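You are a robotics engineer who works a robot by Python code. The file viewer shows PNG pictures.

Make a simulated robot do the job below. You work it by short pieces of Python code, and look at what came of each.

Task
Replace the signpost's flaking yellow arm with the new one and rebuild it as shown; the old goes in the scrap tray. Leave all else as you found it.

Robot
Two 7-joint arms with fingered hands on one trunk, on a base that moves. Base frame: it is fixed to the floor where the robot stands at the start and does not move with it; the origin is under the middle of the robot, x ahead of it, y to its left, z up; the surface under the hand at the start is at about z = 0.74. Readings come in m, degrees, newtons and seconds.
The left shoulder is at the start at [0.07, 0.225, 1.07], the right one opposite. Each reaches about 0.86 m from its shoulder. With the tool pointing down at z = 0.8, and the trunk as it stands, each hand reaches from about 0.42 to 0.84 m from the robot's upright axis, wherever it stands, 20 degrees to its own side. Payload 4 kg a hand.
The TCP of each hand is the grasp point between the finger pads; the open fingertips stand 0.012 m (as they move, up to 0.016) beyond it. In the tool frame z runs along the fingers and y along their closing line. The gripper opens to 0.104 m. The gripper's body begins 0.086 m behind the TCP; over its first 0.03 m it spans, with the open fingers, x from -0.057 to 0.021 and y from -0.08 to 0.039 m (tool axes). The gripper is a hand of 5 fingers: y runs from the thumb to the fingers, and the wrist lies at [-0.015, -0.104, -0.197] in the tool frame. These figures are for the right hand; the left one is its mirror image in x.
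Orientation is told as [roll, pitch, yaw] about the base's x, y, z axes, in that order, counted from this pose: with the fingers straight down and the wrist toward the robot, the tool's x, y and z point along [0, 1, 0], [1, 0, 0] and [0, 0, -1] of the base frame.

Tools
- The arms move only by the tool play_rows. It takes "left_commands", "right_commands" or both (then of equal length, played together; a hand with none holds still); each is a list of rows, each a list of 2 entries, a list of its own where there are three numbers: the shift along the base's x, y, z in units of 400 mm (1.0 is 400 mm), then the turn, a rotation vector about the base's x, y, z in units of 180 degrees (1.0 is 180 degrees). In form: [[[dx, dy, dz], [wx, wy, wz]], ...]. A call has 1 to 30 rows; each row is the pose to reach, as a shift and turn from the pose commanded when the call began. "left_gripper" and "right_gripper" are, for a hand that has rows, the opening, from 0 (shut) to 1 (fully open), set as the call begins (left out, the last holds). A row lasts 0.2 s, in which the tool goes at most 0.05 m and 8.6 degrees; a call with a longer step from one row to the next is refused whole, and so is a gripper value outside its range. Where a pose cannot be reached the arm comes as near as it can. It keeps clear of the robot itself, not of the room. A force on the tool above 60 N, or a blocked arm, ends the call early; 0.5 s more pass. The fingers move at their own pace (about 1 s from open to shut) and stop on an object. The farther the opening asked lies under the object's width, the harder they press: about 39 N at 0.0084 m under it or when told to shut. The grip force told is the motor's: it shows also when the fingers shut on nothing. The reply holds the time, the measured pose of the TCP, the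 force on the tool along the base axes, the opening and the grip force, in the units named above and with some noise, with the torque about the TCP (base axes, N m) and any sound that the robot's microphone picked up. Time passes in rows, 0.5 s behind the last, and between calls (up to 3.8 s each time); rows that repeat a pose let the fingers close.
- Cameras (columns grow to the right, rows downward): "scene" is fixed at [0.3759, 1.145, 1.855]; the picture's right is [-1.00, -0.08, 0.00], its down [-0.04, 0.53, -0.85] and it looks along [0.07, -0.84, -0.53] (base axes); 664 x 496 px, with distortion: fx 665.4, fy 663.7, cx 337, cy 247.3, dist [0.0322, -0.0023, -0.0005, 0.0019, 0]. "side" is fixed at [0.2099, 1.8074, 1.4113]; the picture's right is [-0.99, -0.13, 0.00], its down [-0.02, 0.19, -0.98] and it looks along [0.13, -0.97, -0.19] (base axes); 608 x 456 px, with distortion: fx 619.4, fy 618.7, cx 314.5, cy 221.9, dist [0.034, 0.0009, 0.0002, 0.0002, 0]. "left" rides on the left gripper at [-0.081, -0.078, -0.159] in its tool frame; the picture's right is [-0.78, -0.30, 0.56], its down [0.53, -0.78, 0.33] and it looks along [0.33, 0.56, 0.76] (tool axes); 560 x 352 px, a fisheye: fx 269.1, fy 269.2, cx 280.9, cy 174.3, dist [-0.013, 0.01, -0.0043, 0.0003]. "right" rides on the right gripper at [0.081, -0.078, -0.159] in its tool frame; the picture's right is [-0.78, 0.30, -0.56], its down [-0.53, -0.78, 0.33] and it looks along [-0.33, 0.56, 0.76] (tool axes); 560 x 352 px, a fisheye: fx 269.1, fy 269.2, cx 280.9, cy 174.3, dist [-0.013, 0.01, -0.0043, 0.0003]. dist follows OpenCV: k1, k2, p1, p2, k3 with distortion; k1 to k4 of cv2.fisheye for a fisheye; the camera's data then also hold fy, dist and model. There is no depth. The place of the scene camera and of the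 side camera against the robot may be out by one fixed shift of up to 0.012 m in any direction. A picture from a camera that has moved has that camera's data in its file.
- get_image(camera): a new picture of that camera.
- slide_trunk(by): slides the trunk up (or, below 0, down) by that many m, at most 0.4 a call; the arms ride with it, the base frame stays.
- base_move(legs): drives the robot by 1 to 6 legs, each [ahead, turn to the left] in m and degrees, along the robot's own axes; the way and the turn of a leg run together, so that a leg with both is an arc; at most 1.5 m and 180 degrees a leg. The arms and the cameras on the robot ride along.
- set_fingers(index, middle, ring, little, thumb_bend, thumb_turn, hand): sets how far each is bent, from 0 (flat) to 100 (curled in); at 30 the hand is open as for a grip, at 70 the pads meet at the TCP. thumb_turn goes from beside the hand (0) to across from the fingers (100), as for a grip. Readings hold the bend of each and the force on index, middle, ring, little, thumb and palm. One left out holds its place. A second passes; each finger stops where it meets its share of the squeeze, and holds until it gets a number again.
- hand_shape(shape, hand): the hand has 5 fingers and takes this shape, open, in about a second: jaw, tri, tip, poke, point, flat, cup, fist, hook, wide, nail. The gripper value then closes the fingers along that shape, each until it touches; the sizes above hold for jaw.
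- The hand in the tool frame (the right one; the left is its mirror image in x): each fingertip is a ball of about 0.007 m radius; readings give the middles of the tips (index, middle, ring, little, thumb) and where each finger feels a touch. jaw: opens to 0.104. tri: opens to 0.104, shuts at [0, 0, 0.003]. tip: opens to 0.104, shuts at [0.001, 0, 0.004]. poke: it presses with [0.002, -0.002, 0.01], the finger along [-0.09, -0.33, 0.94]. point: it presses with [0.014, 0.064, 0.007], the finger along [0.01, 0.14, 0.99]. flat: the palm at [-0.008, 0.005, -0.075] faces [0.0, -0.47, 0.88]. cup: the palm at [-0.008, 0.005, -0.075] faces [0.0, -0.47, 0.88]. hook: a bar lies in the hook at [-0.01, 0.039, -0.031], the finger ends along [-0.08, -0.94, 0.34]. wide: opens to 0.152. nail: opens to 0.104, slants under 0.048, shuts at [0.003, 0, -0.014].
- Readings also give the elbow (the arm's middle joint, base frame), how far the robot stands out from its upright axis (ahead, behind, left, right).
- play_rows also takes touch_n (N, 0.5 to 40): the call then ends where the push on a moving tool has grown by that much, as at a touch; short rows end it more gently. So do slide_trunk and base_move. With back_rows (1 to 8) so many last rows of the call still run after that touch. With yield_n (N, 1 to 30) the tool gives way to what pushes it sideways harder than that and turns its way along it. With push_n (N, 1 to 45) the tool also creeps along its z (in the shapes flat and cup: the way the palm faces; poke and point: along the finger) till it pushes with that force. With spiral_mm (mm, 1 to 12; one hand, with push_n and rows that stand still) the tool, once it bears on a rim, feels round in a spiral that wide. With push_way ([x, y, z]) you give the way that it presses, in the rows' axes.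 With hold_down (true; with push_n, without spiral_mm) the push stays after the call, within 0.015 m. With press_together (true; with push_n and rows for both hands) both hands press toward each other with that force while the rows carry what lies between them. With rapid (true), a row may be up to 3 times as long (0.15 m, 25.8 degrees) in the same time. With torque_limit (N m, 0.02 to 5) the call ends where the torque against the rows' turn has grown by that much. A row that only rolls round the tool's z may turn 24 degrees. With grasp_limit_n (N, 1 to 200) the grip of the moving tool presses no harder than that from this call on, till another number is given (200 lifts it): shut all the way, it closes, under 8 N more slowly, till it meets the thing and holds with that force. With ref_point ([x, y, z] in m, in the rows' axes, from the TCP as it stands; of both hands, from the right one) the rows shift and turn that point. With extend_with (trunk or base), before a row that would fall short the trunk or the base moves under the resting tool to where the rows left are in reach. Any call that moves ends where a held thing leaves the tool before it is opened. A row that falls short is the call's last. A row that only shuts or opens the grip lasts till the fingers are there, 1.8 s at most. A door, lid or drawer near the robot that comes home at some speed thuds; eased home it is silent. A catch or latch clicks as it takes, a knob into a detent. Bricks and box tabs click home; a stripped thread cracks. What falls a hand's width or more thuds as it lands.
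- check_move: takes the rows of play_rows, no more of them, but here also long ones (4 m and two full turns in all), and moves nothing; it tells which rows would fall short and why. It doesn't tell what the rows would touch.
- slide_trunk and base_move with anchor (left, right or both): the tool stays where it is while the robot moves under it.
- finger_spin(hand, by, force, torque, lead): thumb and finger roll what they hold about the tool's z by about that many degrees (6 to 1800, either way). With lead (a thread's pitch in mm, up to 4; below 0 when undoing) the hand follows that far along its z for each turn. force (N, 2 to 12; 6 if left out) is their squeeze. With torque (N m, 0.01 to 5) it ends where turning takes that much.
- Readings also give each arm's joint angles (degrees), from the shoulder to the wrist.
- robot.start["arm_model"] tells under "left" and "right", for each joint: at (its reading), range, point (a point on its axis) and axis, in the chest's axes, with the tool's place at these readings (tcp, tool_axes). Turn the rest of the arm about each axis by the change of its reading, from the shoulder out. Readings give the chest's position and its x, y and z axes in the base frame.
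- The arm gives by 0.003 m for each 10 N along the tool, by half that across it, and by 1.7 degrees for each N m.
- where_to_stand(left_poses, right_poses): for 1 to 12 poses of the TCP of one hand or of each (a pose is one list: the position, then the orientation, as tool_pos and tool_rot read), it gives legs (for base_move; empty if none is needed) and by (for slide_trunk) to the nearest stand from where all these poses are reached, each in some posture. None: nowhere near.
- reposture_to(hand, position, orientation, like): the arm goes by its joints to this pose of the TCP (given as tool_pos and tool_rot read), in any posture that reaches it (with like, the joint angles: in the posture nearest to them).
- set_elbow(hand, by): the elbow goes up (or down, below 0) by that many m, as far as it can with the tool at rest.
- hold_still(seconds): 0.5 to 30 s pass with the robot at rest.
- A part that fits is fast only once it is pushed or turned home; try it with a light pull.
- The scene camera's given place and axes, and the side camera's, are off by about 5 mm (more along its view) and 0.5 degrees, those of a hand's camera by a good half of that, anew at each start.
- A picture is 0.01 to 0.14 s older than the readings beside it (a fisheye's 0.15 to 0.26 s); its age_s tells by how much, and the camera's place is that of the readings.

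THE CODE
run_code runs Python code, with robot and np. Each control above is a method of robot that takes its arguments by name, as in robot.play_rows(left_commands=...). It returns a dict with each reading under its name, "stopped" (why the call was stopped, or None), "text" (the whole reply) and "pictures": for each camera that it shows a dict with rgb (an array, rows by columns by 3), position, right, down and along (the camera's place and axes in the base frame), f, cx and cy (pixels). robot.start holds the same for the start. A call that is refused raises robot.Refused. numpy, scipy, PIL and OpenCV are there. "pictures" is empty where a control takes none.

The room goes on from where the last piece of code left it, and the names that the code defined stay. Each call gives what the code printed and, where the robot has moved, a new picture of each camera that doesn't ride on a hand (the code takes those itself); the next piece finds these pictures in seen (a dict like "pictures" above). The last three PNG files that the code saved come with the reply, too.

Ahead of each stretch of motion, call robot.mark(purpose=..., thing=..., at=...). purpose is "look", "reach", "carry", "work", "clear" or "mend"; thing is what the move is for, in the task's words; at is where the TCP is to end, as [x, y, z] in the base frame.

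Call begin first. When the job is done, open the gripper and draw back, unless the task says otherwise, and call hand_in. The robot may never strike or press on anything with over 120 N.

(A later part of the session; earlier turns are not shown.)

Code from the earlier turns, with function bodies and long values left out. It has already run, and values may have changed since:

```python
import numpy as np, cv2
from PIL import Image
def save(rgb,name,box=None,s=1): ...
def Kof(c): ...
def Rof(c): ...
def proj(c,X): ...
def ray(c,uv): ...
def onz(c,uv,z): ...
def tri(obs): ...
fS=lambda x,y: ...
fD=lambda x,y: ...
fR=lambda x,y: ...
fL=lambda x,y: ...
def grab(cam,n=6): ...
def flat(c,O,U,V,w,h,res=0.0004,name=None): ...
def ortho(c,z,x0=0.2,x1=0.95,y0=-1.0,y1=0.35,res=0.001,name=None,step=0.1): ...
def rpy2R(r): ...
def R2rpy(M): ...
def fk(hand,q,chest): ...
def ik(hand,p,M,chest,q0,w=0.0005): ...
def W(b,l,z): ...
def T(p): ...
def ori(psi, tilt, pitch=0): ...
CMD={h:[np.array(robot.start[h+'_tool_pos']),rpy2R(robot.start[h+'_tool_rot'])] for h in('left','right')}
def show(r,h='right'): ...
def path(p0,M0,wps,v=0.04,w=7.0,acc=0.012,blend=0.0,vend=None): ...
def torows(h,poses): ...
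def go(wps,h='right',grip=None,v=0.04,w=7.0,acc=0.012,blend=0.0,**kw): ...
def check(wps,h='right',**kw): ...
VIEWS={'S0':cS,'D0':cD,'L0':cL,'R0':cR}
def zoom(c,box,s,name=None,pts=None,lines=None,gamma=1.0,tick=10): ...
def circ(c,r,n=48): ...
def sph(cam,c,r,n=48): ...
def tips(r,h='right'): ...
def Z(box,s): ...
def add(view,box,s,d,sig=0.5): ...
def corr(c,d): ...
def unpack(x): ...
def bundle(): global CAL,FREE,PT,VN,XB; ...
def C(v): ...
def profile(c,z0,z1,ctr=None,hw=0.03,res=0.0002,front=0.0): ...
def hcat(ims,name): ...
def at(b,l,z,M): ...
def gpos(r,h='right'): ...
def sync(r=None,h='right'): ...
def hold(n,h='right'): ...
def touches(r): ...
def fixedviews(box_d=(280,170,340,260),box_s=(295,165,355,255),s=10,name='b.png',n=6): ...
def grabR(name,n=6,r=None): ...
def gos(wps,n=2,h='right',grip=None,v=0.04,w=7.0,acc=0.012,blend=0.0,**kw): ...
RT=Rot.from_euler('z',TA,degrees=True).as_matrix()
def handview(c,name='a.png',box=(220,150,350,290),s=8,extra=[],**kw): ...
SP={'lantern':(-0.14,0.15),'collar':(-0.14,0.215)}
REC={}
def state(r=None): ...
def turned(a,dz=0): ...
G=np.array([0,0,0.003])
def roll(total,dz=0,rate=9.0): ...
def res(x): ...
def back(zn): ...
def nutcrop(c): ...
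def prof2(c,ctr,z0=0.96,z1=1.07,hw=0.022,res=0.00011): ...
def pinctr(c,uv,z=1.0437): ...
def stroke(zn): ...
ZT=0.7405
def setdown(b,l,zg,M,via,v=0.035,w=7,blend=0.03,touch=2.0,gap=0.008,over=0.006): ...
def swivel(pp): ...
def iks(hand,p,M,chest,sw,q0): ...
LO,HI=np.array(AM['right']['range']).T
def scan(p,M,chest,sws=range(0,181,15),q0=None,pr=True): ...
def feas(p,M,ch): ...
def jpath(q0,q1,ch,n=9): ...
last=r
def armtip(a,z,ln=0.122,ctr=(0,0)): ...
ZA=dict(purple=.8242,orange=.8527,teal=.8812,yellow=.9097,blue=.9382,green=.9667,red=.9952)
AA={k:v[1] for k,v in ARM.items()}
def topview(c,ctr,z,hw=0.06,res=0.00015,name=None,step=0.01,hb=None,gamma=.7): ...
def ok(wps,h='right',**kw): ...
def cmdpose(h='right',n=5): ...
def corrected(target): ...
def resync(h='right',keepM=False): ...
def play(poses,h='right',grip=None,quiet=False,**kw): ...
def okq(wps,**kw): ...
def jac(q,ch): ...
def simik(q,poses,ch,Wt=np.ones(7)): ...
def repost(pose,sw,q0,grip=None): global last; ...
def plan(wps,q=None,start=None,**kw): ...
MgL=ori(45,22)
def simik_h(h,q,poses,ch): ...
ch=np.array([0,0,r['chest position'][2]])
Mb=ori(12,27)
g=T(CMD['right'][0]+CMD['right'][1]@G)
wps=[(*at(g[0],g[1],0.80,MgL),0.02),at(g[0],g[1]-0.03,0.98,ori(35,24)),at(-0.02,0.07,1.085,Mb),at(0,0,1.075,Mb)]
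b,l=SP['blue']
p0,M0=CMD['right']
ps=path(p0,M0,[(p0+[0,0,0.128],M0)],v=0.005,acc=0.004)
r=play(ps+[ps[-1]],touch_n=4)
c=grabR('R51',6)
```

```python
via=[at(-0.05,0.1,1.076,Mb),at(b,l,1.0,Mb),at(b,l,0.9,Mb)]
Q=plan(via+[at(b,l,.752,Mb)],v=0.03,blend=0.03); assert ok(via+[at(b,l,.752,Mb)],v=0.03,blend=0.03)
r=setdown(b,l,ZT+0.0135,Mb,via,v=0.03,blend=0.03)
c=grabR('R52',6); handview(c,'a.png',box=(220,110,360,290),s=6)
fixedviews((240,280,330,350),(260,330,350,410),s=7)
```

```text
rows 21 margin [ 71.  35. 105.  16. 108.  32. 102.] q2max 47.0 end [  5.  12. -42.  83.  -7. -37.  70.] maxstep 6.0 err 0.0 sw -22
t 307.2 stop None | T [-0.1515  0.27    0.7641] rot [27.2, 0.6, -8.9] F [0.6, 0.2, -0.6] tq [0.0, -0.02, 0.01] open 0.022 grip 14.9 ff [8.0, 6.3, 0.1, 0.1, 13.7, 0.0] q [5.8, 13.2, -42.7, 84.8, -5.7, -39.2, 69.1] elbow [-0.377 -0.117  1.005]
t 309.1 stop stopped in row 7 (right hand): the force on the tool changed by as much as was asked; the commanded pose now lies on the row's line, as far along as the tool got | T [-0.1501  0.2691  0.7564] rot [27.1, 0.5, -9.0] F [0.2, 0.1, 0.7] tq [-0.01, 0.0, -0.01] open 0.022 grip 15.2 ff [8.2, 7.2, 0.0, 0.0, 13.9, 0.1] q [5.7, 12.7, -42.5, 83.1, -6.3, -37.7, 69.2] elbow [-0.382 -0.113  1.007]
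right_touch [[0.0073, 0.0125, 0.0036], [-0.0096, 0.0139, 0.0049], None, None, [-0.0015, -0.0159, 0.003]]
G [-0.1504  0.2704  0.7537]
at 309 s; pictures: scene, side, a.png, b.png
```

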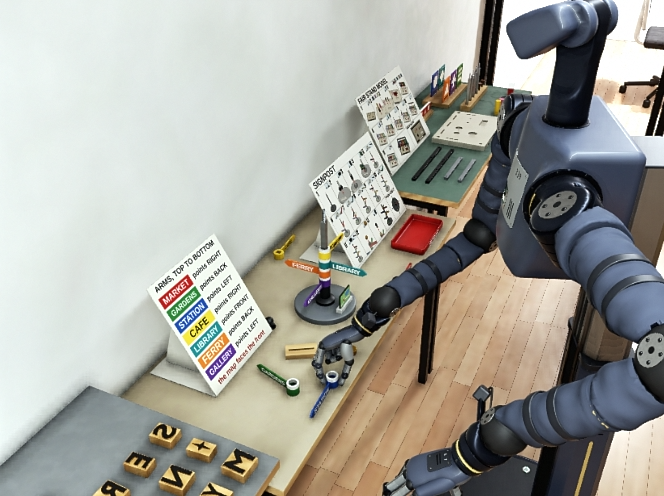

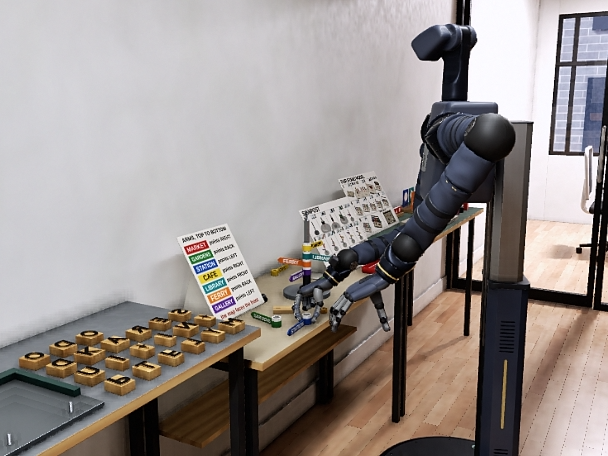

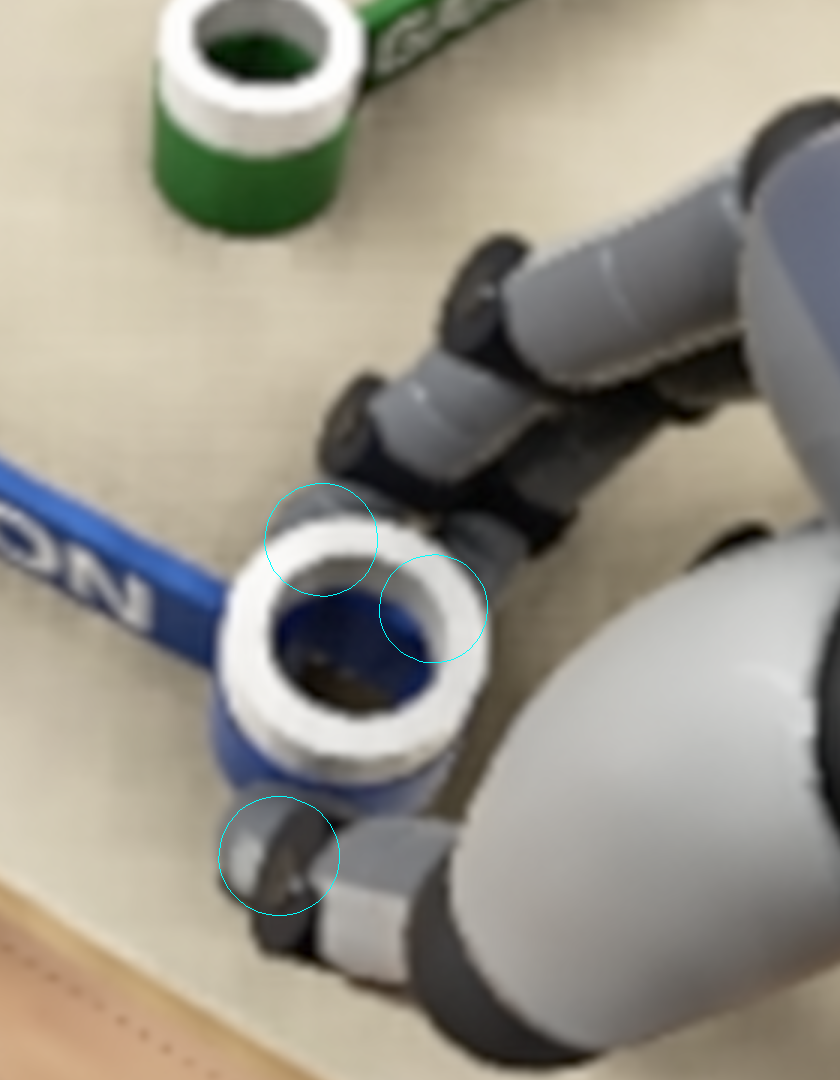

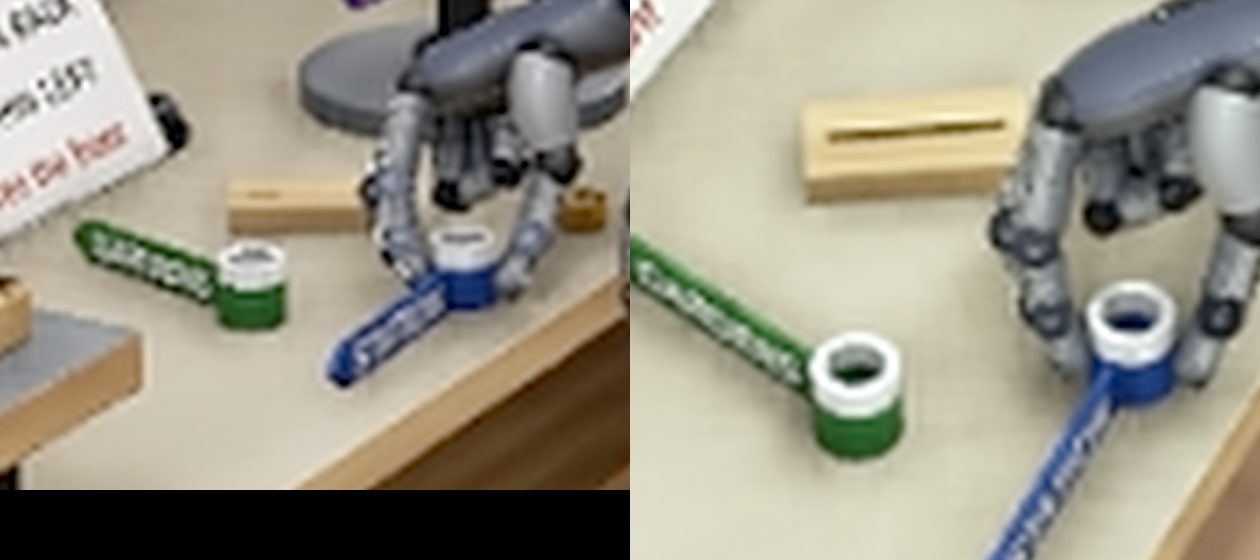

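```python
REC['blue']=state(); REC['blueG']=gpos(last)
def handsph(op):
    yf=op/2+0.007; yt=-op/2-0.008; S=[]
    for x in (0.009,-0.009):
        S+=[(x,yf,0.004,.0075),(x*1.1,yf+.006,-.006,.008),(x*1.15,yf+.011,-.015,.010),(x*1.2,yf*.85+.016,-.028,.009),(x*1.3,yf*.7+.019,-.041,.011),(x*1.3,yf*.35+.021,-.062,.011),(x*1.3,.022,-.083,.014)]
    S+=[(-.028,.006,-.042,.011),(-.046,0,-.052,.010),(-.028,-.012,-.05,.009),(-.028,.022,-.083,.013),(-.046,.018,-.085,.012),(-.04,.012,-.065,.014)]
    S+=[(.003,-.003,-.103,.02),(-.035,-.003,-.103,.02),(-.015,-.038,-.122,.032),(-.015,-.07,-.152,.04),(-.015,-.104,-.197,.043)]
    S+=[(0,yt,.003,.008),(0,yt-.011,-.015,.011),(0,yt*.85-.015,-.03,.01),(0,yt*.7-.018,-.046,.013),(.004,-.03,-.073,.018)]
    S+=[(.087,-.085,-.170,.027),(.045,-.08,-.162,.013)]
    return np.array(S)
def worldsph(p,M,op): S=handsph(op); return p+S[:,:3]@M.T,S[:,3]
p,M=np.array(last['right_tool_pos']),rpy2R(last['right_tool_rot']); X,rr=worldsph(p,M,0.022)
ims=[]
for v,box in(('Sn',(300,265,420,400)),('Dn',(280,225,400,345))):
    c=C(v); ims.append(zoom(c,box,6,lines=[sph(c,x,r_,20) for x,r_ in zip(X,rr)],gamma=.6))
hcat(ims,'a.png')
ims=[topview(C(v),(0.22,-0.17),0.7405,hw=0.16,hb=0.09,res=0.0004,step=0.02) for v in('R8','R3','S38')]
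I=Image.new('RGB',(ims[0].width,sum(i.height for i in ims))); y=0
for i in ims: I.paste(i,(0,y)); y+=i.height
I.save('b.png')
ims=[topview(C(v),(-0.11,-0.45),0.7405,hw=0.17,hb=0.11,res=0.0004,step=0.02) for v in('R1','S38')]
I=Image.new('RGB',(ims[0].width,sum(i.height for i in ims))); y=0
for i in ims: I.paste(i,(0,y)); y+=i.height
I.save('c.png')
```

```text
at 309 s; pictures: a.png, b.png, c.png
```

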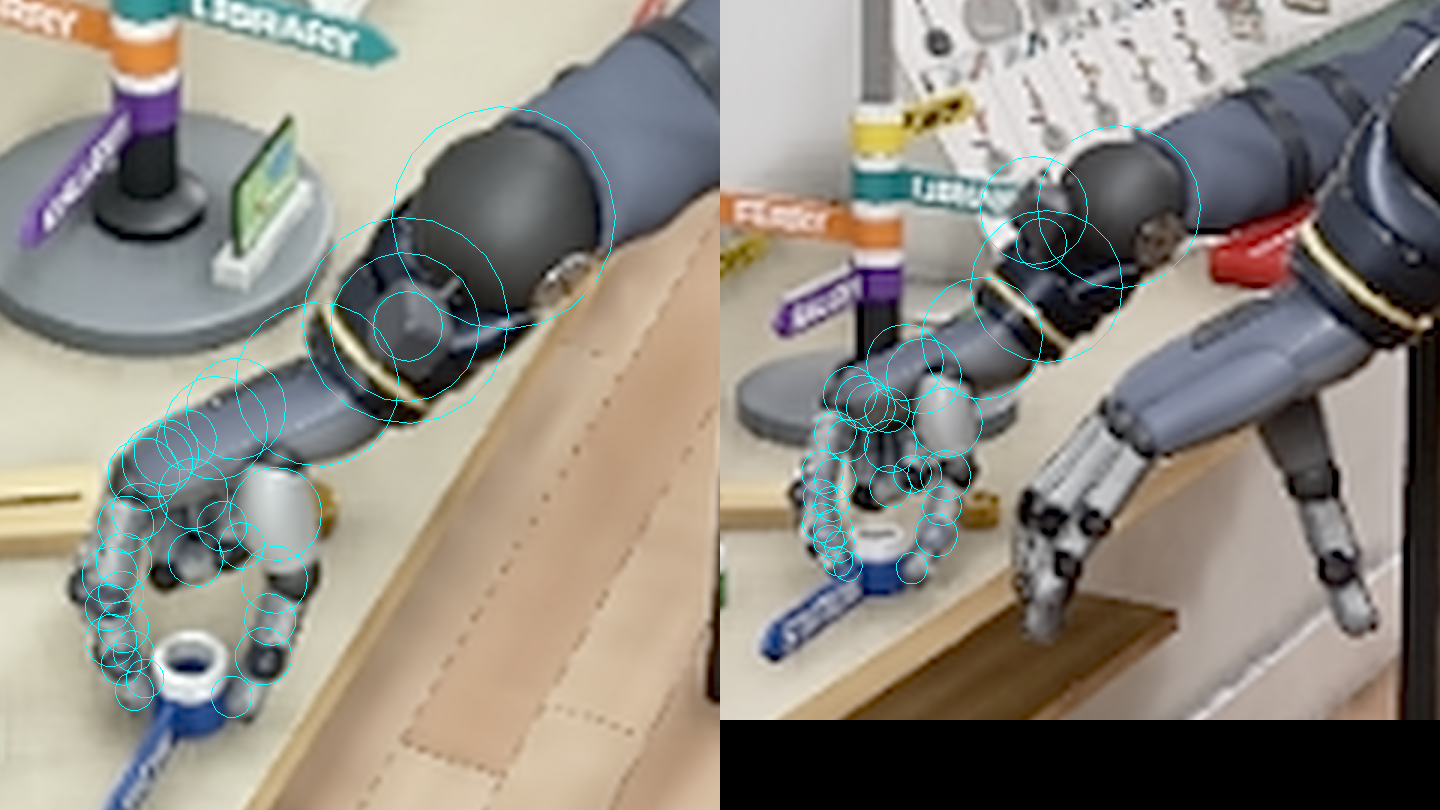

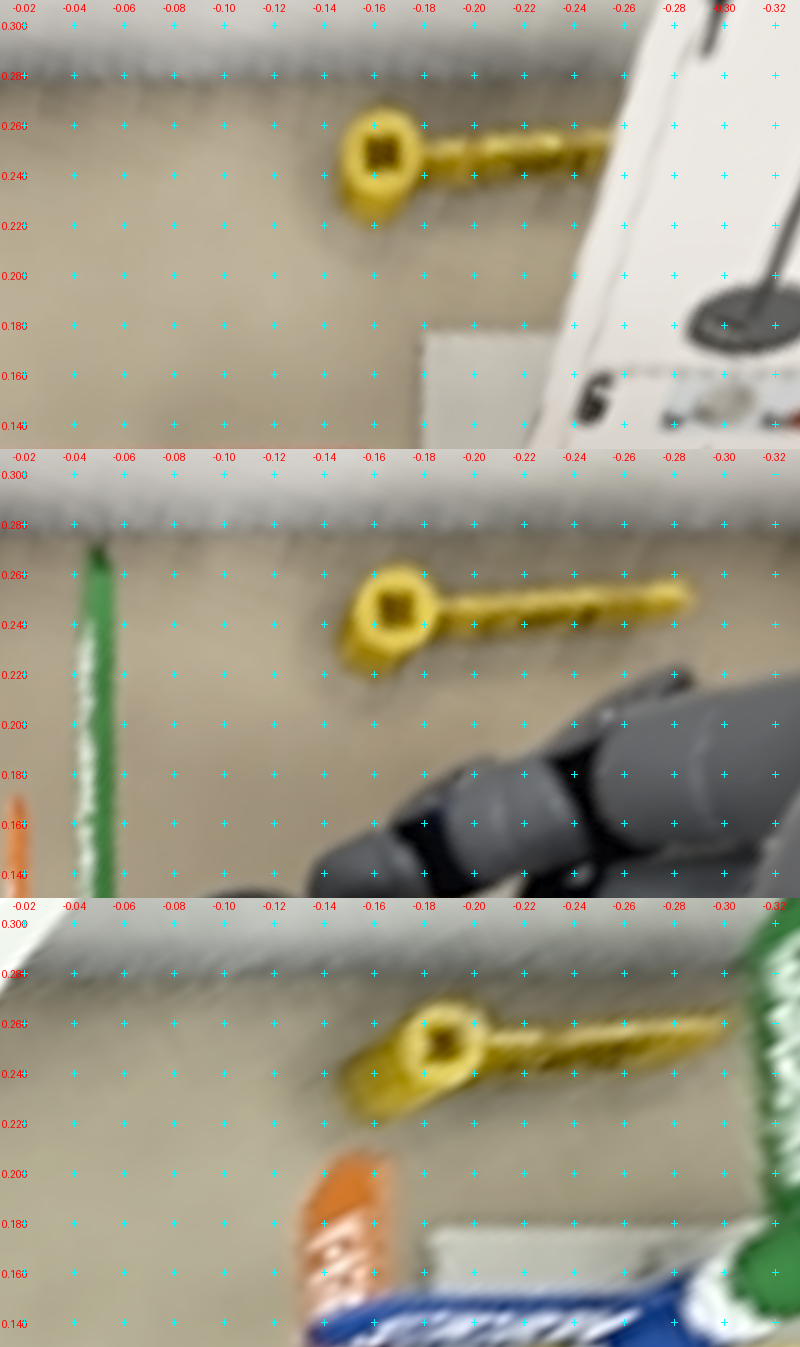

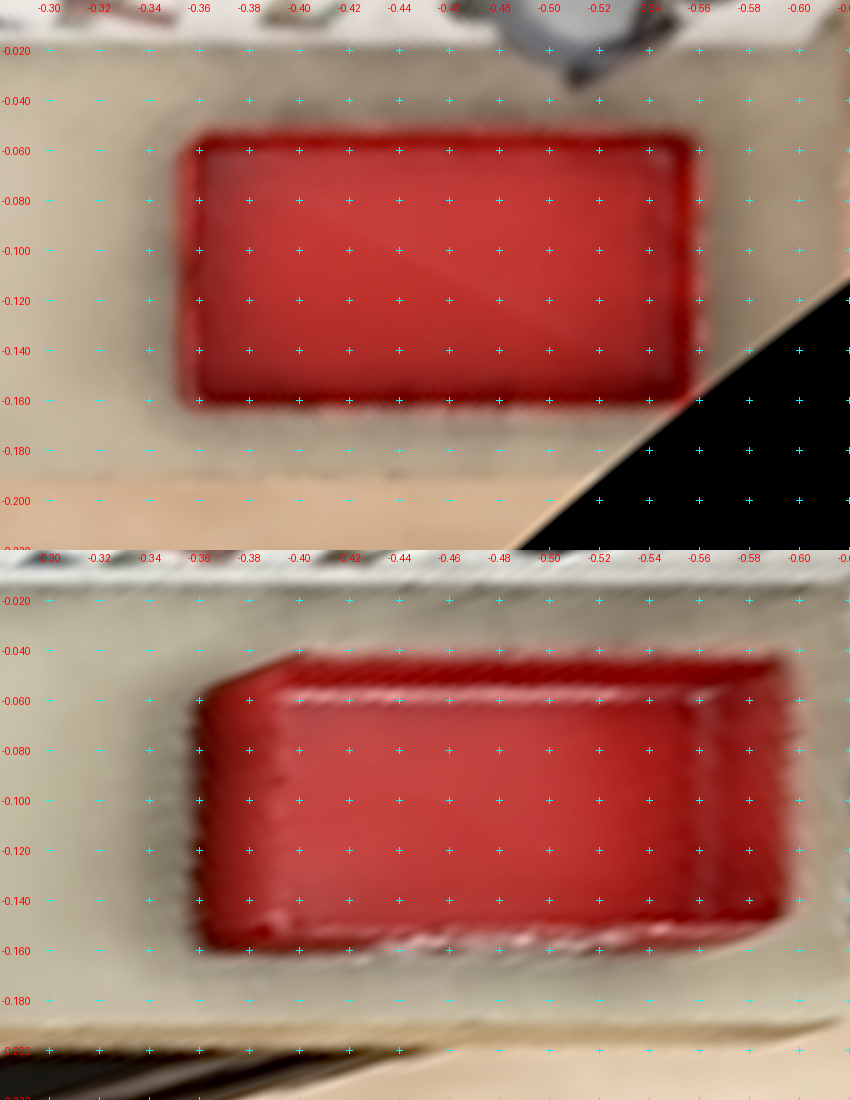

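```python
VIEWS['Dn']=grab('side',4);VIEWS['Sn']=grab('scene',4)
from PIL import Image
Image.fromarray(np.clip(VIEWS['Sn']['rgb'],0,255).astype('uint8')).resize((1328,992),Image.LANCZOS).save('a.png')
Image.fromarray(np.clip(VIEWS['Dn']['rgb'],0,255).astype('uint8')).resize((1216,912),Image.LANCZOS).save('b.png')
print(ZA,AA)
for k,v in REC.items(): print(k,v)
```

```text
{'purple': 0.8242, 'orange': 0.8527, 'teal': 0.8812, 'yellow': 0.9097, 'blue': 0.9382, 'green': 0.9667, 'red': 0.9952} {'purple': 90, 'orange': 0, 'teal': 180, 'yellow': -90, 'blue': 90, 'green': 0, 'red': -90}
lantern_post {'p': array([ 0.5109, -0.3138,  1.029 ]), 'M': array([[ 0.5135,  0.8581, -0.0036],
       [ 0.858 , -0.5135, -0.006 ],
       [-0.007 ,  0.    , -1.    ]]), 'tips': array([[ 0.0091,  0.0182,  0.0037],
       [-0.0095,  0.0174,  0.0033],
       [-0.0251, -0.0074, -0.061 ],
       [-0.0367, -0.0068, -0.0674],
       [ 0.    , -0.0199,  0.0032]]), 'open': 0.0238}
nut {'p': array([ 0.4314, -0.1287,  0.7519]), 'M': array([[-0.0488,  0.9988, -0.0071],
       [ 0.9988,  0.0488,  0.0031],
       [ 0.0035, -0.007 , -1.    ]]), 'tips': array([[ 0.0089,  0.0187,  0.0039],
       [-0.009 ,  0.0181,  0.0033],
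       [-0.0245, -0.0038, -0.0657],
       [-0.037 , -0.0071, -0.0709],
       [ 0.0004, -0.0197,  0.0026]]), 'open': 0.0223}
nutG [-0.1399  0.1458  0.7489]
red_post {'p': array([ 0.4978, -0.3539,  0.9988]), 'M': array([[ 0.3584,  0.9336,  0.002 ],
       [ 0.9336, -0.3584, -0.0045],
       [-0.0035,  0.0035, -1.    ]]), 'tips': array([[ 0.0093,  0.0049,  0.0036],
       [-0.0088,  0.0045,  0.0026],
       [-0.0257, -0.0072, -0.0586],
       [-0.0359, -0.0086, -0.0642],
       [-0.0007, -0.0092,  0.0023]]), 'open': 0.001}
red {'p': array([ 0.3134, -0.4135,  0.7518]), 'M': array([[ 0.3518,  0.9361,  0.008 ],
       [ 0.9358, -0.3518,  0.0212],
       [ 0.0227,  0.    , -0.9997]]), 'tips': array([[ 0.0087,  0.0158,  0.0045],
       [-0.0091,  0.0159,  0.0044],
       [-0.0245, -0.0042, -0.0668],
       [-0.0373, -0.0058, -0.0707],
       [-0.0009, -0.0211,  0.003 ]]), 'open': 0.0215}
redG [-0.1495 -0.1636  0.7488]
green_post {'p': array([ 0.513 , -0.3152,  0.9716]), 'M': array([[-0.6385,  0.7242, -0.2606],
       [ 0.6714,  0.6896,  0.2713],
       [ 0.3762, -0.0017, -0.9265]]), 'tips': array([[ 0.0095,  0.0157,  0.0042],
       [-0.0097,  0.0174,  0.004 ],
       [-0.0248, -0.007 , -0.0623],
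       [-0.0354, -0.0082, -0.0684],
       [-0.0004, -0.0224,  0.003 ]]), 'open': 0.0225}
green {'p': array([0.5609, 0.0201, 0.7565]), 'M': array([[-0.3775,  0.9135, -0.1515],
       [ 0.8462,  0.4067,  0.3444],
       [ 0.3762,  0.0017, -0.9265]]), 'tips': array([[ 0.0092,  0.0155,  0.0052],
       [-0.009 ,  0.0167,  0.0036],
       [-0.0251, -0.0034, -0.0658],
       [-0.0371, -0.0045, -0.07  ],
       [ 0.0003, -0.0223,  0.0029]]), 'open': 0.0211}
greenG [-0.0752  0.3307  0.7537]
blue_post {'p': array([ 0.5118, -0.3162,  0.9433]), 'M': array([[ 0.1423,  0.9879,  0.0615],
       [ 0.878 , -0.1547,  0.453 ],
       [ 0.4571, -0.0105, -0.8894]]), 'tips': array([[ 0.0093,  0.018 ,  0.0041],
       [-0.0087,  0.0188,  0.0031],
       [-0.0252, -0.0071, -0.058 ],
       [-0.036 , -0.0082, -0.0637],
       [-0.0001, -0.0221,  0.0035]]), 'open': 0.0243}
blue {'p': array([ 0.4685, -0.0095,  0.7564]), 'M': array([[ 0.1432,  0.9877,  0.0636],
       [ 0.8786, -0.1564,  0.4512],
       [ 0.4555, -0.0087, -0.8902]]), 'tips': array([[ 0.0093,  0.0168,  0.0032],
       [-0.0095,  0.0177,  0.0043],
       [-0.0258, -0.004 , -0.0651],
       [-0.0368, -0.0043, -0.0698],
       [-0.0001, -0.0221,  0.0035]]), 'open': 0.022}
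blueG [-0.1504  0.2704  0.7537]
at 309 s; pictures: a.png, b.png
```

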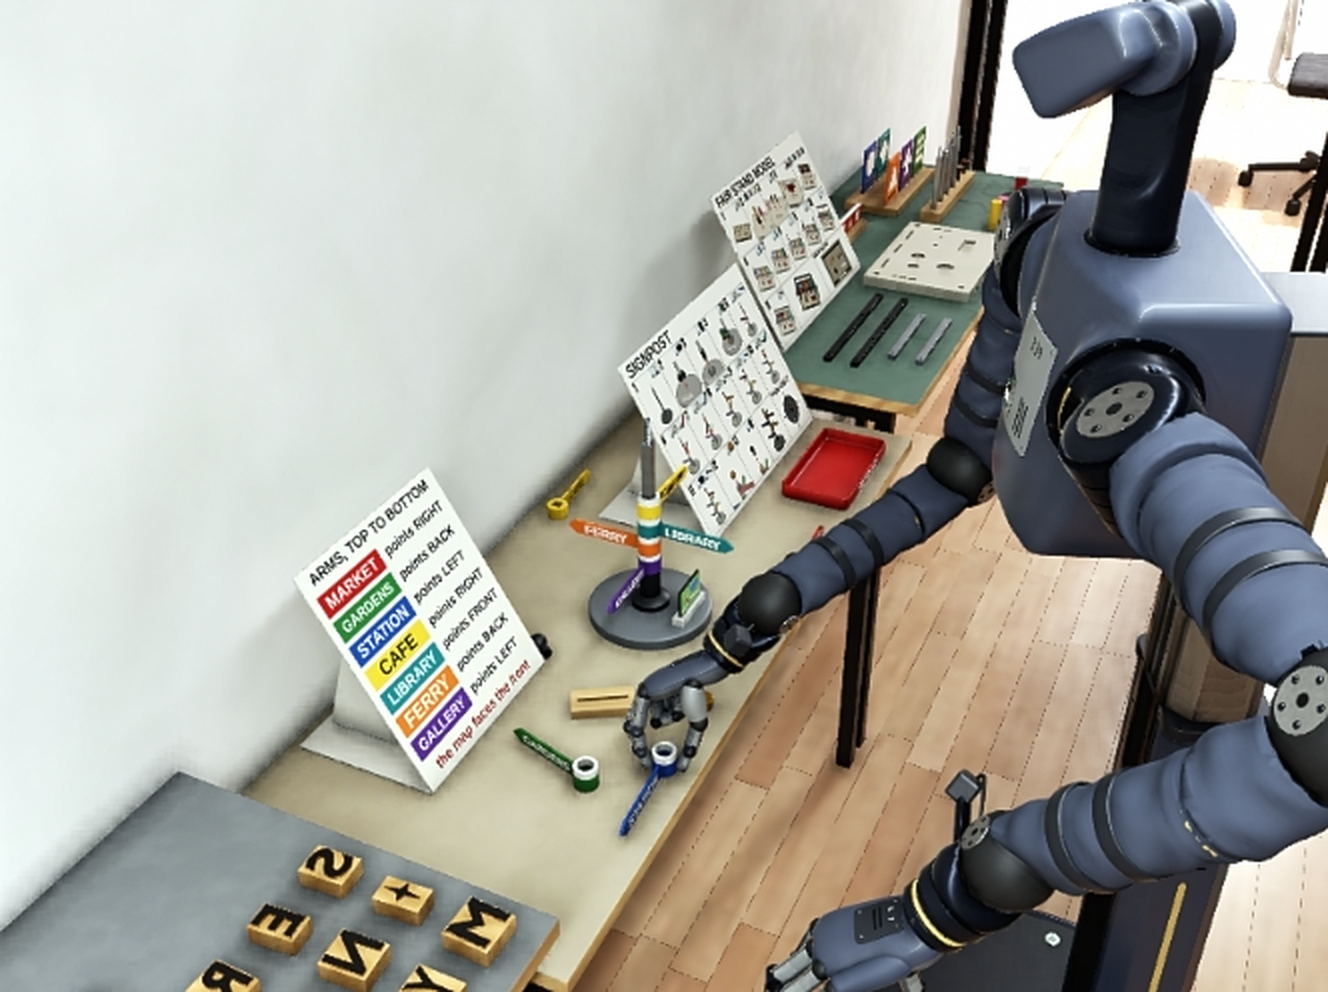

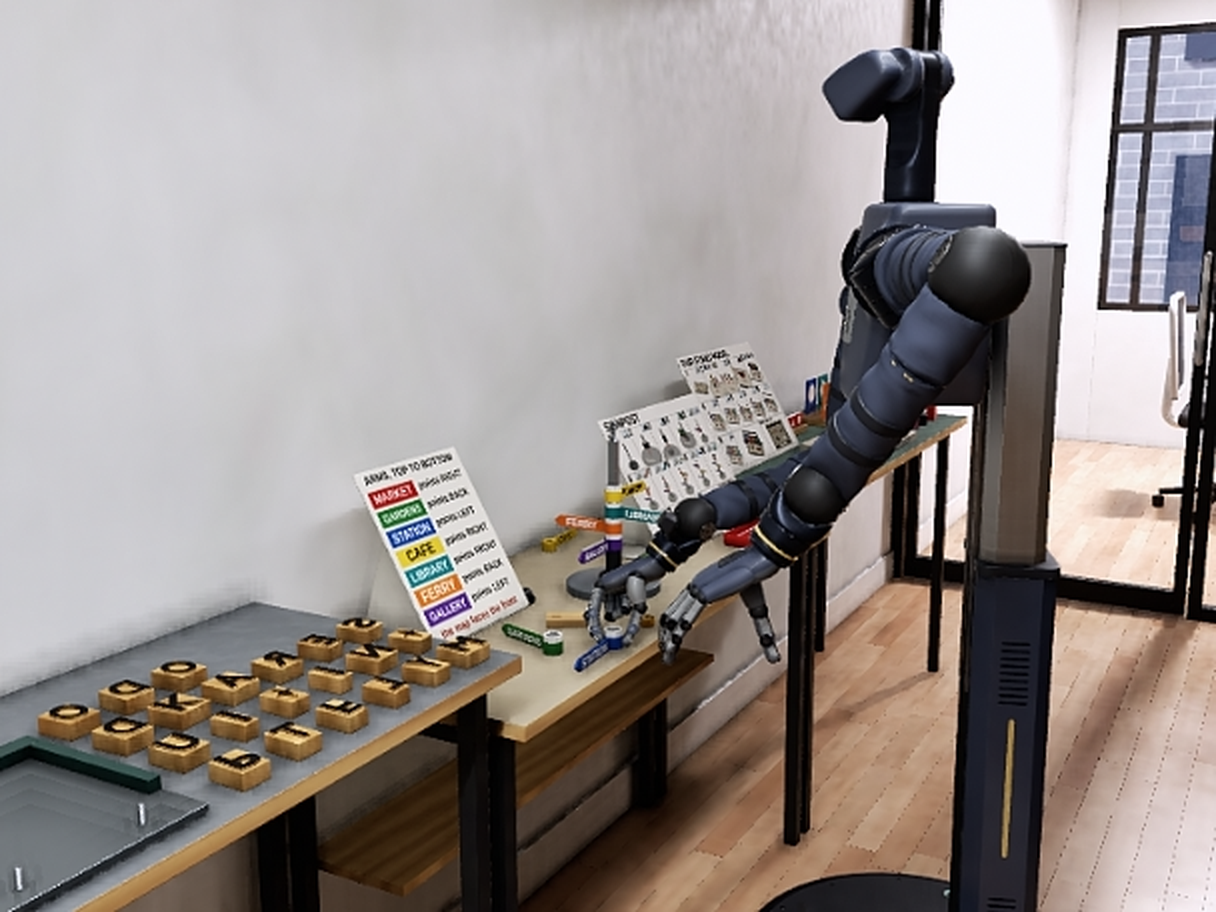

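```python
def Tm(P): return np.array([T(p) for p in P])
def d_rect(X,o,u,v):
    o,u,v=map(np.array,(o,u,v)); Y=X-o; a=np.clip(Y@u/(u@u),0,1); b=np.clip(Y@v/(v@v),0,1)
    return np.linalg.norm(Y-np.outer(a,u)-np.outer(b,v),axis=1)
def d_seg(X,a,b):
    a,b=np.array(a,float),np.array(b,float); t=np.clip((X-a)@(b-a)/((b-a)@(b-a)),0,1); return np.linalg.norm(X-a-np.outer(t,b-a),axis=1)
ON=['purple','orange','teal','yellow']
def obst(X):
    D={}
    D['post']=np.minimum(d_seg(X,(0,0,.76),(0,0,1.003))-.0085,d_seg(X,(0,0,1),(0,0,1.04))-.004)
    D['wall']=0.279-X[:,0]
    D['table']=np.where(X[:,0]>-0.2,X[:,2]-ZT,1)
    D['sheet']=d_rect(X,(-0.015,-0.180,0.742),(0.152,0,0.263),(0,-0.43,0))-0.002
    D['card']=d_rect(X,(0.076,0.160,0.744),(0.152,0,0.256),(0,0.23,0))-0.002
    for k in ON:
        a=np.radians(AA[k]); u=np.array([np.cos(a),np.sin(a),0]); D[k]=d_rect(X,u*0.015+[0,0,ZA[k]-.011],u*0.107,(0,0,.022))-.002
    return D
def clear(p,M,op,q=None,pr=True):
    X,r=worldsph(p,M,op)
    if q is not None:
        pp=fk('right',q,ch)[2]; F=np.array([pp[3]+(pp[5]-pp[3])*s for s in np.linspace(0,1,8)]); X=np.r_[X,F]; r=np.r_[r,np.linspace(.058,.045,8)]
    D=obst(Tm(X)); out={k:(round(float((v-r).min()),4),int((v-r).argmin())) for k,v in D.items()}
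    return {k:v for k,v in out.items() if v[0]<0.03}
for psi in (-15,0,12):
    for tilt in (24,27,30,33):
        print(psi,tilt,clear(*at(0,0,0.912,ori(psi,tilt)),0.045),'|',clear(*at(0,0,0.912,ori(psi,tilt)),0.022).get('post'))
print('blue ref',clear(*at(0,0,0.9406,ori(12,27)),0.022))
print(last['right_joint angles'],LO,HI,ch)
```

```text
-15 24 {'post': (0.0103, 6), 'teal': (0.0113, 25), 'yellow': (0.0087, 14)} | (0.0025, 25)
-15 27 {'post': (0.0136, 6), 'teal': (0.0113, 25), 'yellow': (0.0066, 14)} | (0.0025, 25)
-15 30 {'post': (0.014, 25), 'teal': (0.0113, 25), 'yellow': (0.0044, 14)} | (0.0025, 25)
-15 33 {'post': (0.014, 25), 'teal': (0.0113, 25), 'yellow': (0.0023, 14)} | (0.0025, 25)
0 24 {'post': (0.0103, 6), 'teal': (0.0098, 25), 'yellow': (0.0089, 14)} | (0.0025, 25)
0 27 {'post': (0.0136, 6), 'teal': (0.0098, 25), 'yellow': (0.0066, 14)} | (0.0025, 25)
0 30 {'post': (0.014, 25), 'teal': (0.0098, 25), 'yellow': (0.0039, 15)} | (0.0025, 25)
0 33 {'post': (0.014, 25), 'teal': (0.0098, 25), 'yellow': (0.0004, 15)} | (0.0025, 25)
12 24 {'post': (0.0103, 6), 'teal': (0.0108, 25), 'yellow': (0.0128, 14)} | (0.0025, 25)
12 27 {'post': (0.0136, 6), 'teal': (0.0108, 25), 'yellow': (0.0112, 14)} | (0.0025, 25)
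12 30 {'post': (0.014, 25), 'teal': (0.0108, 25), 'yellow': (0.0092, 15)} | (0.0025, 25)
12 33 {'post': (0.014, 25), 'teal': (0.0108, 25), 'yellow': (0.0069, 15)} | (0.0025, 25)
blue ref {'post': (0.0025, 25), 'yellow': (0.0173, 7)}
[5.7, 12.7, -42.5, 83.1, -6.3, -37.7, 69.2] [ -66.  -23. -147.    2. -164. -115. -172.] [170. 147. 147. 144. 164. 115. 172.] [0.     0.     1.3268]
at 309 s; pictures: none, as the robot has not moved
```

```python
g=gpos(last); print(g)
wps=[at(g[0],g[1],0.80,Mb),at(-0.07,0.09,1.06,Mb),at(0,0,1.078,Mb),at(0,0,0.93,Mb)]
Q=plan(wps,blend=0.03); print(ok(wps,blend=0.03))
ps=path(*CMD['right'],wps,blend=0.03)
for p,q in zip(ps,Q):
    c=clear(*p,0.049,q); 
    print(T(p[0]).round(3),{k:v for k,v in c.items() if v[0]<0.015})
for dpsi in (0,-10,-20):
    Mt=ori(12+dpsi,27)
    w2=[at(0,0,1.07,Mb),at(-0.10,-0.12,1.05,Mb),at(-0.108,-0.395,0.83,Mt),at(-0.108,-0.395,0.757,Mt)]
    Q2=plan(w2,q=Q[-1],start=at(0,0,0.912,Mb),blend=0.03)
    ps=path(*at(0,0,0.912,Mb),w2,blend=0.03)
    print(min([clear(*p,0.022,q).get('sheet',(1,))[0] for p,q in zip(ps,Q2)]))
```

```text
[-0.1504  0.2704  0.7537]
rows 19 margin [ 68.  36. 105.  16. 102.  47. 103.] q2max 63.0 end [  2.  54. -15. 103.  55. -43.  36.] maxstep 7.0 err 0.0 sw -67
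True
[-0.15   0.269  0.768] {'table': (0.0117, 7)}
[-0.149  0.268  0.79 ] {}
[-0.145  0.257  0.82 ] {}
[-0.135  0.236  0.851] {}
[-0.126  0.214  0.882] {}
[-0.116  0.193  0.913] {}
[-0.106  0.171  0.944] {}
[-0.097  0.15   0.975] {}
[-0.087  0.128  1.006] {}
[-0.078  0.107  1.037] {}
[-0.064  0.083  1.061] {}
[-0.042  0.053  1.07 ] {}
[-0.019  0.023  1.076] {}
[-0.002  0.002  1.068] {}
[ 0.    -0.001  1.034] {}
[ 0.    -0.001  0.995] {}
[ 0.    -0.001  0.963] {}
[ 0.    -0.001  0.942] {}
[ 0.    -0.001  0.933] {'post': (0.0147, 6)}
rows 22 margin [ 21.  67. 103. -40.  60.  38.  67.] q2max 69.0 end [  37.   58.   15.  -38.   93.  -77. -105.] maxstep 58.0 err 0.0803 sw 140
1
rows 22 margin [ 21.  65. 103.  19.  63.  53. 106.] q2max 69.0 end [ -8.  44.  33.  28. 101. -62. -66.] maxstep 20.0 err 0.0 sw -58
1
rows 22 margin [ 20.  62. 103.  19.  65.  58. 119.] q2max 69.0 end [-17.  39.  38.  42.  99. -53. -53.] maxstep 20.0 err 0.0 sw -59
1
at 309 s; pictures: scene, side
```

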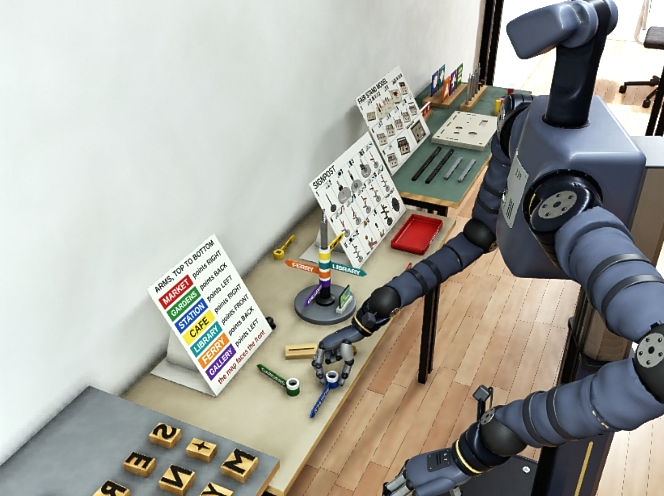

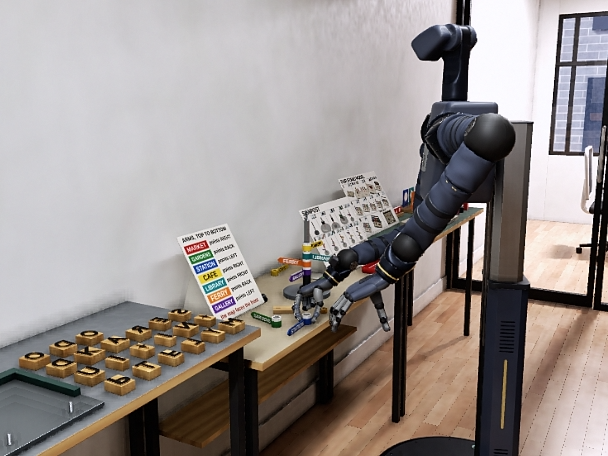

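```python
robot.mark(purpose='clear',thing='blue arm',at=W(g[0],g[1],0.80).tolist())
r=play(hold(2),grip=0.47)
grabR('R52',3)
robot.mark(purpose='reach',thing='old yellow arm',at=at(0,0,0.912,Mb)[0].tolist())
wps=[at(g[0],g[1],0.80,Mb)+(0.025,),at(-0.07,0.09,1.06,Mb),at(0,0,1.085,Mb),at(0,0,1.04,Mb)+(0.03,),at(0,0,0.93,Mb)+(0.03,)]
r=gos(wps,n=1,blend=0.02); print(gpos(r))
c=grabR('R53')
def hubl(c,z,b=0,l=0,r=0.015): return [circ(W(b,l,z-0.01),r),circ(W(b,l,z+0.01),r)]
handview(c,'a.png',box=(200,130,380,310),s=6,extra=hubl(c,ZA['yellow']))
fixedviews(box_d=(275,200,345,290),box_s=(290,200,360,290),s=9)
```

```text
t 311.0 stop None | T [-0.1495  0.269   0.7568] rot [27.1, 0.4, -9.0] F [0.8, -0.3, 2.7] tq [-0.01, -0.08, -0.01] open 0.0513 grip 0.0 ff [0.0, 2.1, 0.0, 0.1, 0.0, 0.0] q [5.6, 12.7, -42.5, 83.2, -6.4, -37.7, 69.2] elbow [-0.382 -0.113  1.007]
t 315.6 stop None | T [-0.0005 -0.0014  0.9321] rot [26.9, 0.0, -8.9] F [0.0, 0.0, -0.9] tq [-0.01, -0.01, 0.0] open 0.0489 grip 0.0 ff [0.0, 0.1, 0.0, 0.0, 0.0, 0.1] q [1.5, 52.7, -13.9, 102.9, 54.7, -44.0, 35.1] elbow [-0.329 -0.31   1.123]
[-0.0008 -0.      0.9294]
at 316 s; pictures: scene, side, a.png, b.png
```

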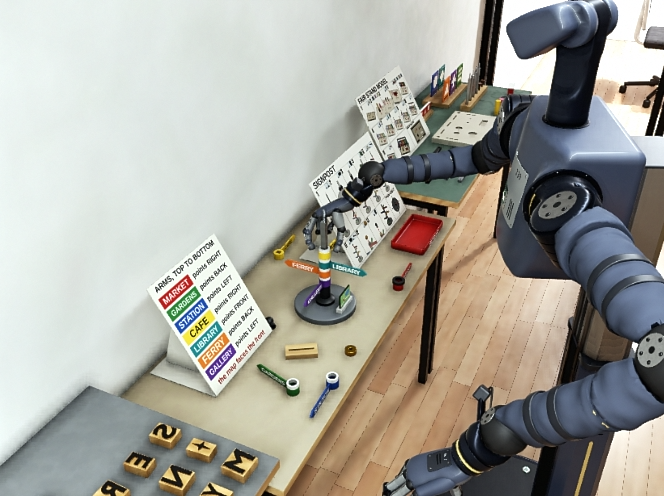

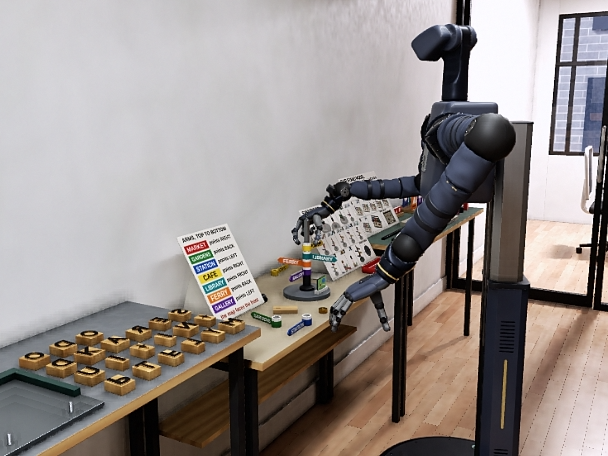

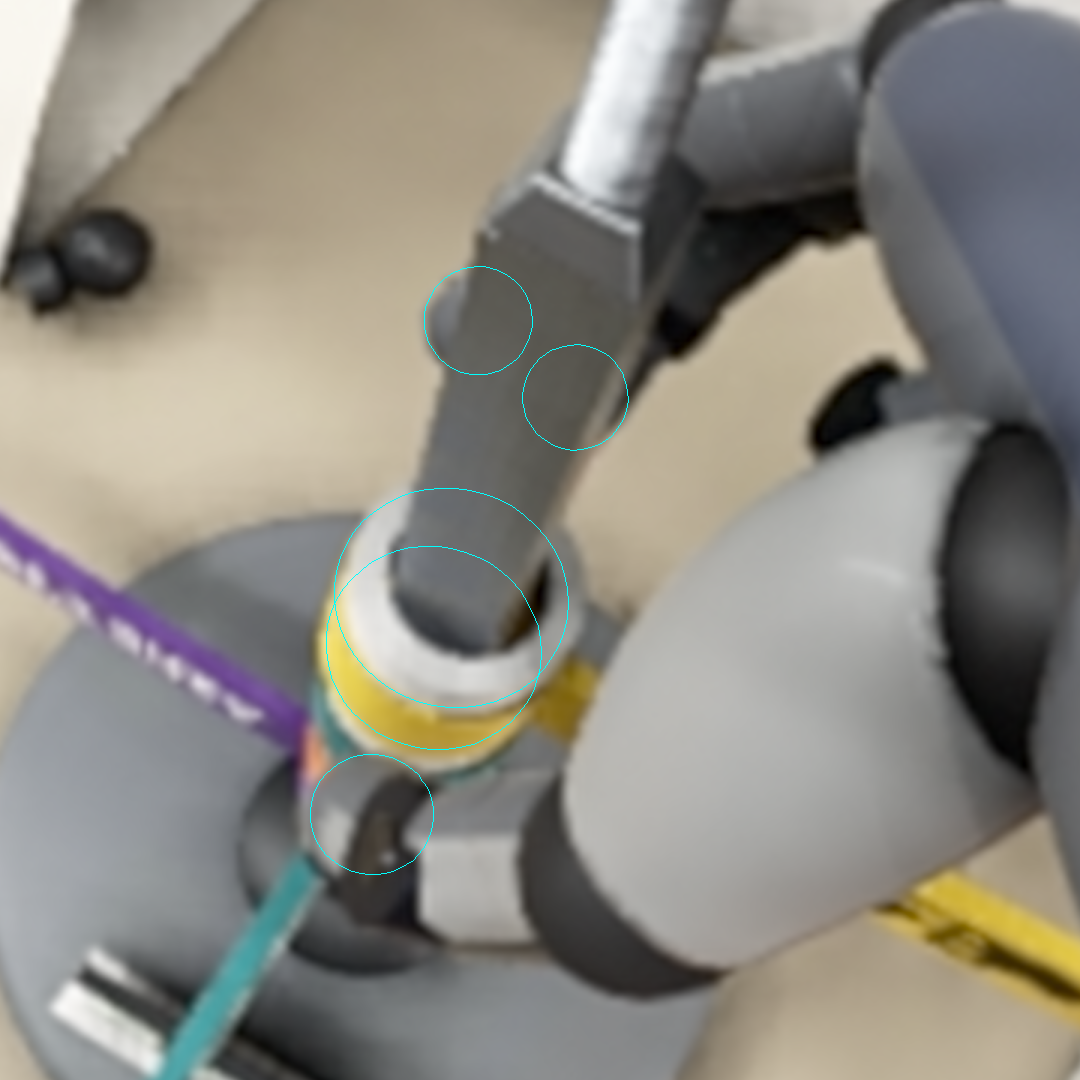

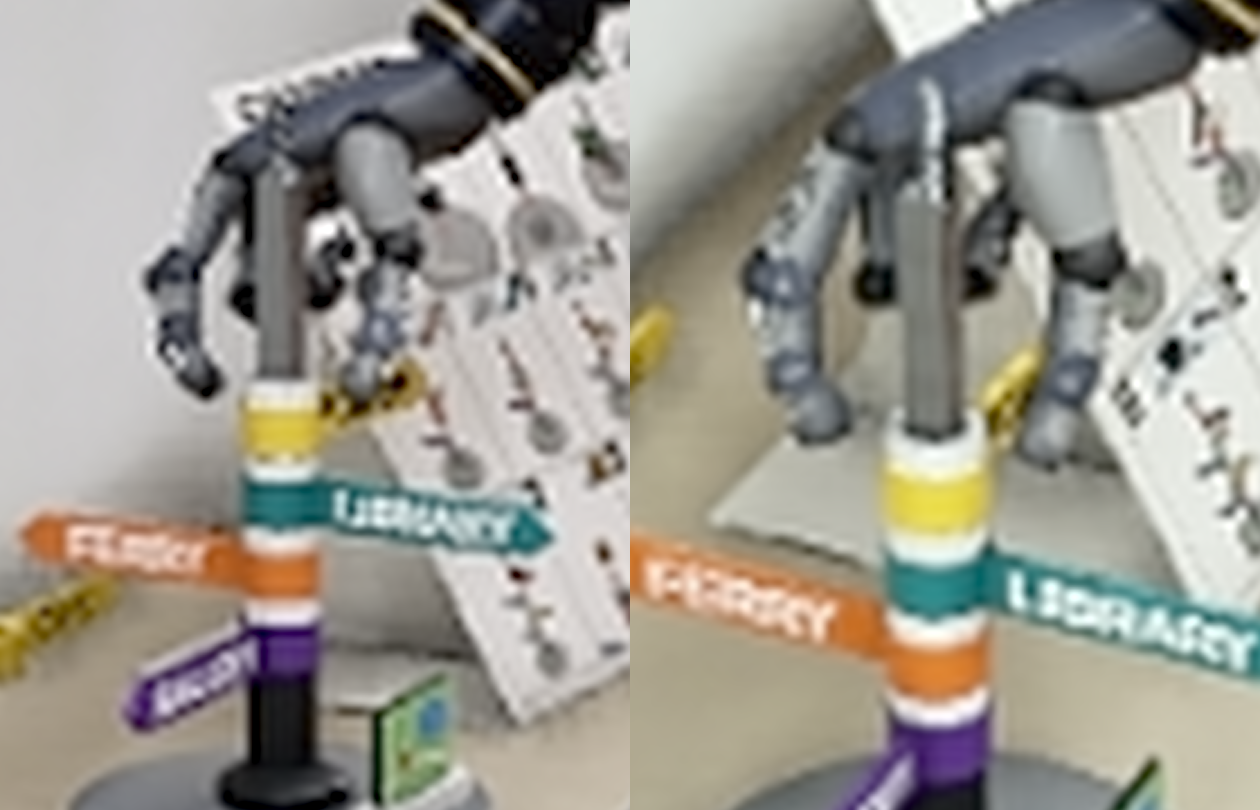

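```python
r=gos([at(0.0005,0,0.9125,Mb)],n=0,v=0.008,acc=0.005,grip=0.42)
r=play(hold(4),grip=0.0,grasp_limit_n=15); touches(r); print(gpos(r)); print(r['right_fingertips'])
c=grabR('R54')
handview(c,'a.png',box=(200,130,380,310),s=6,extra=hubl(c,ZA['yellow']))
fixedviews(box_d=(275,200,345,290),box_s=(290,200,360,290),s=9)
```

```text
t 316.8 stop None | T [ 0.0017 -0.0007  0.9151] rot [26.9, 0.0, -8.9] F [-0.3, 1.2, -0.5] tq [-0.01, 0.03, -0.01] open 0.0441 grip 0.1 ff [0.0, 0.1, 0.0, 0.0, 0.0, 0.0] q [1.4, 51.3, -15.0, 100.5, 54.3, -42.1, 33.4] elbow [-0.334 -0.302  1.115]
t 318.7 stop None | T [ 0.0016 -0.0007  0.9152] rot [26.9, 0.0, -8.9] F [-0.1, 1.2, 0.6] tq [0.0, -0.03, 0.0] open 0.0234 grip 15.4 ff [6.6, 6.3, 0.0, 0.0, 13.4, 0.0] q [1.4, 51.3, -15.0, 100.5, 54.2, -42.1, 33.5] elbow [-0.334 -0.302  1.115]
right_touch [[0.0076, 0.012, 0.0028], [-0.0086, 0.0129, 0.004], None, None, [0.0006, -0.0162, 0.0018]]
[0.0013 0.0007 0.9125]
[[0.0092, 0.0157, 0.0045], [-0.0086, 0.0187, 0.0034], [-0.0251, -0.0073, -0.062], [-0.0356, -0.0072, -0.0676], [0.0, -0.0212, 0.0038]]
at 319 s; pictures: scene, side, a.png, b.png
```

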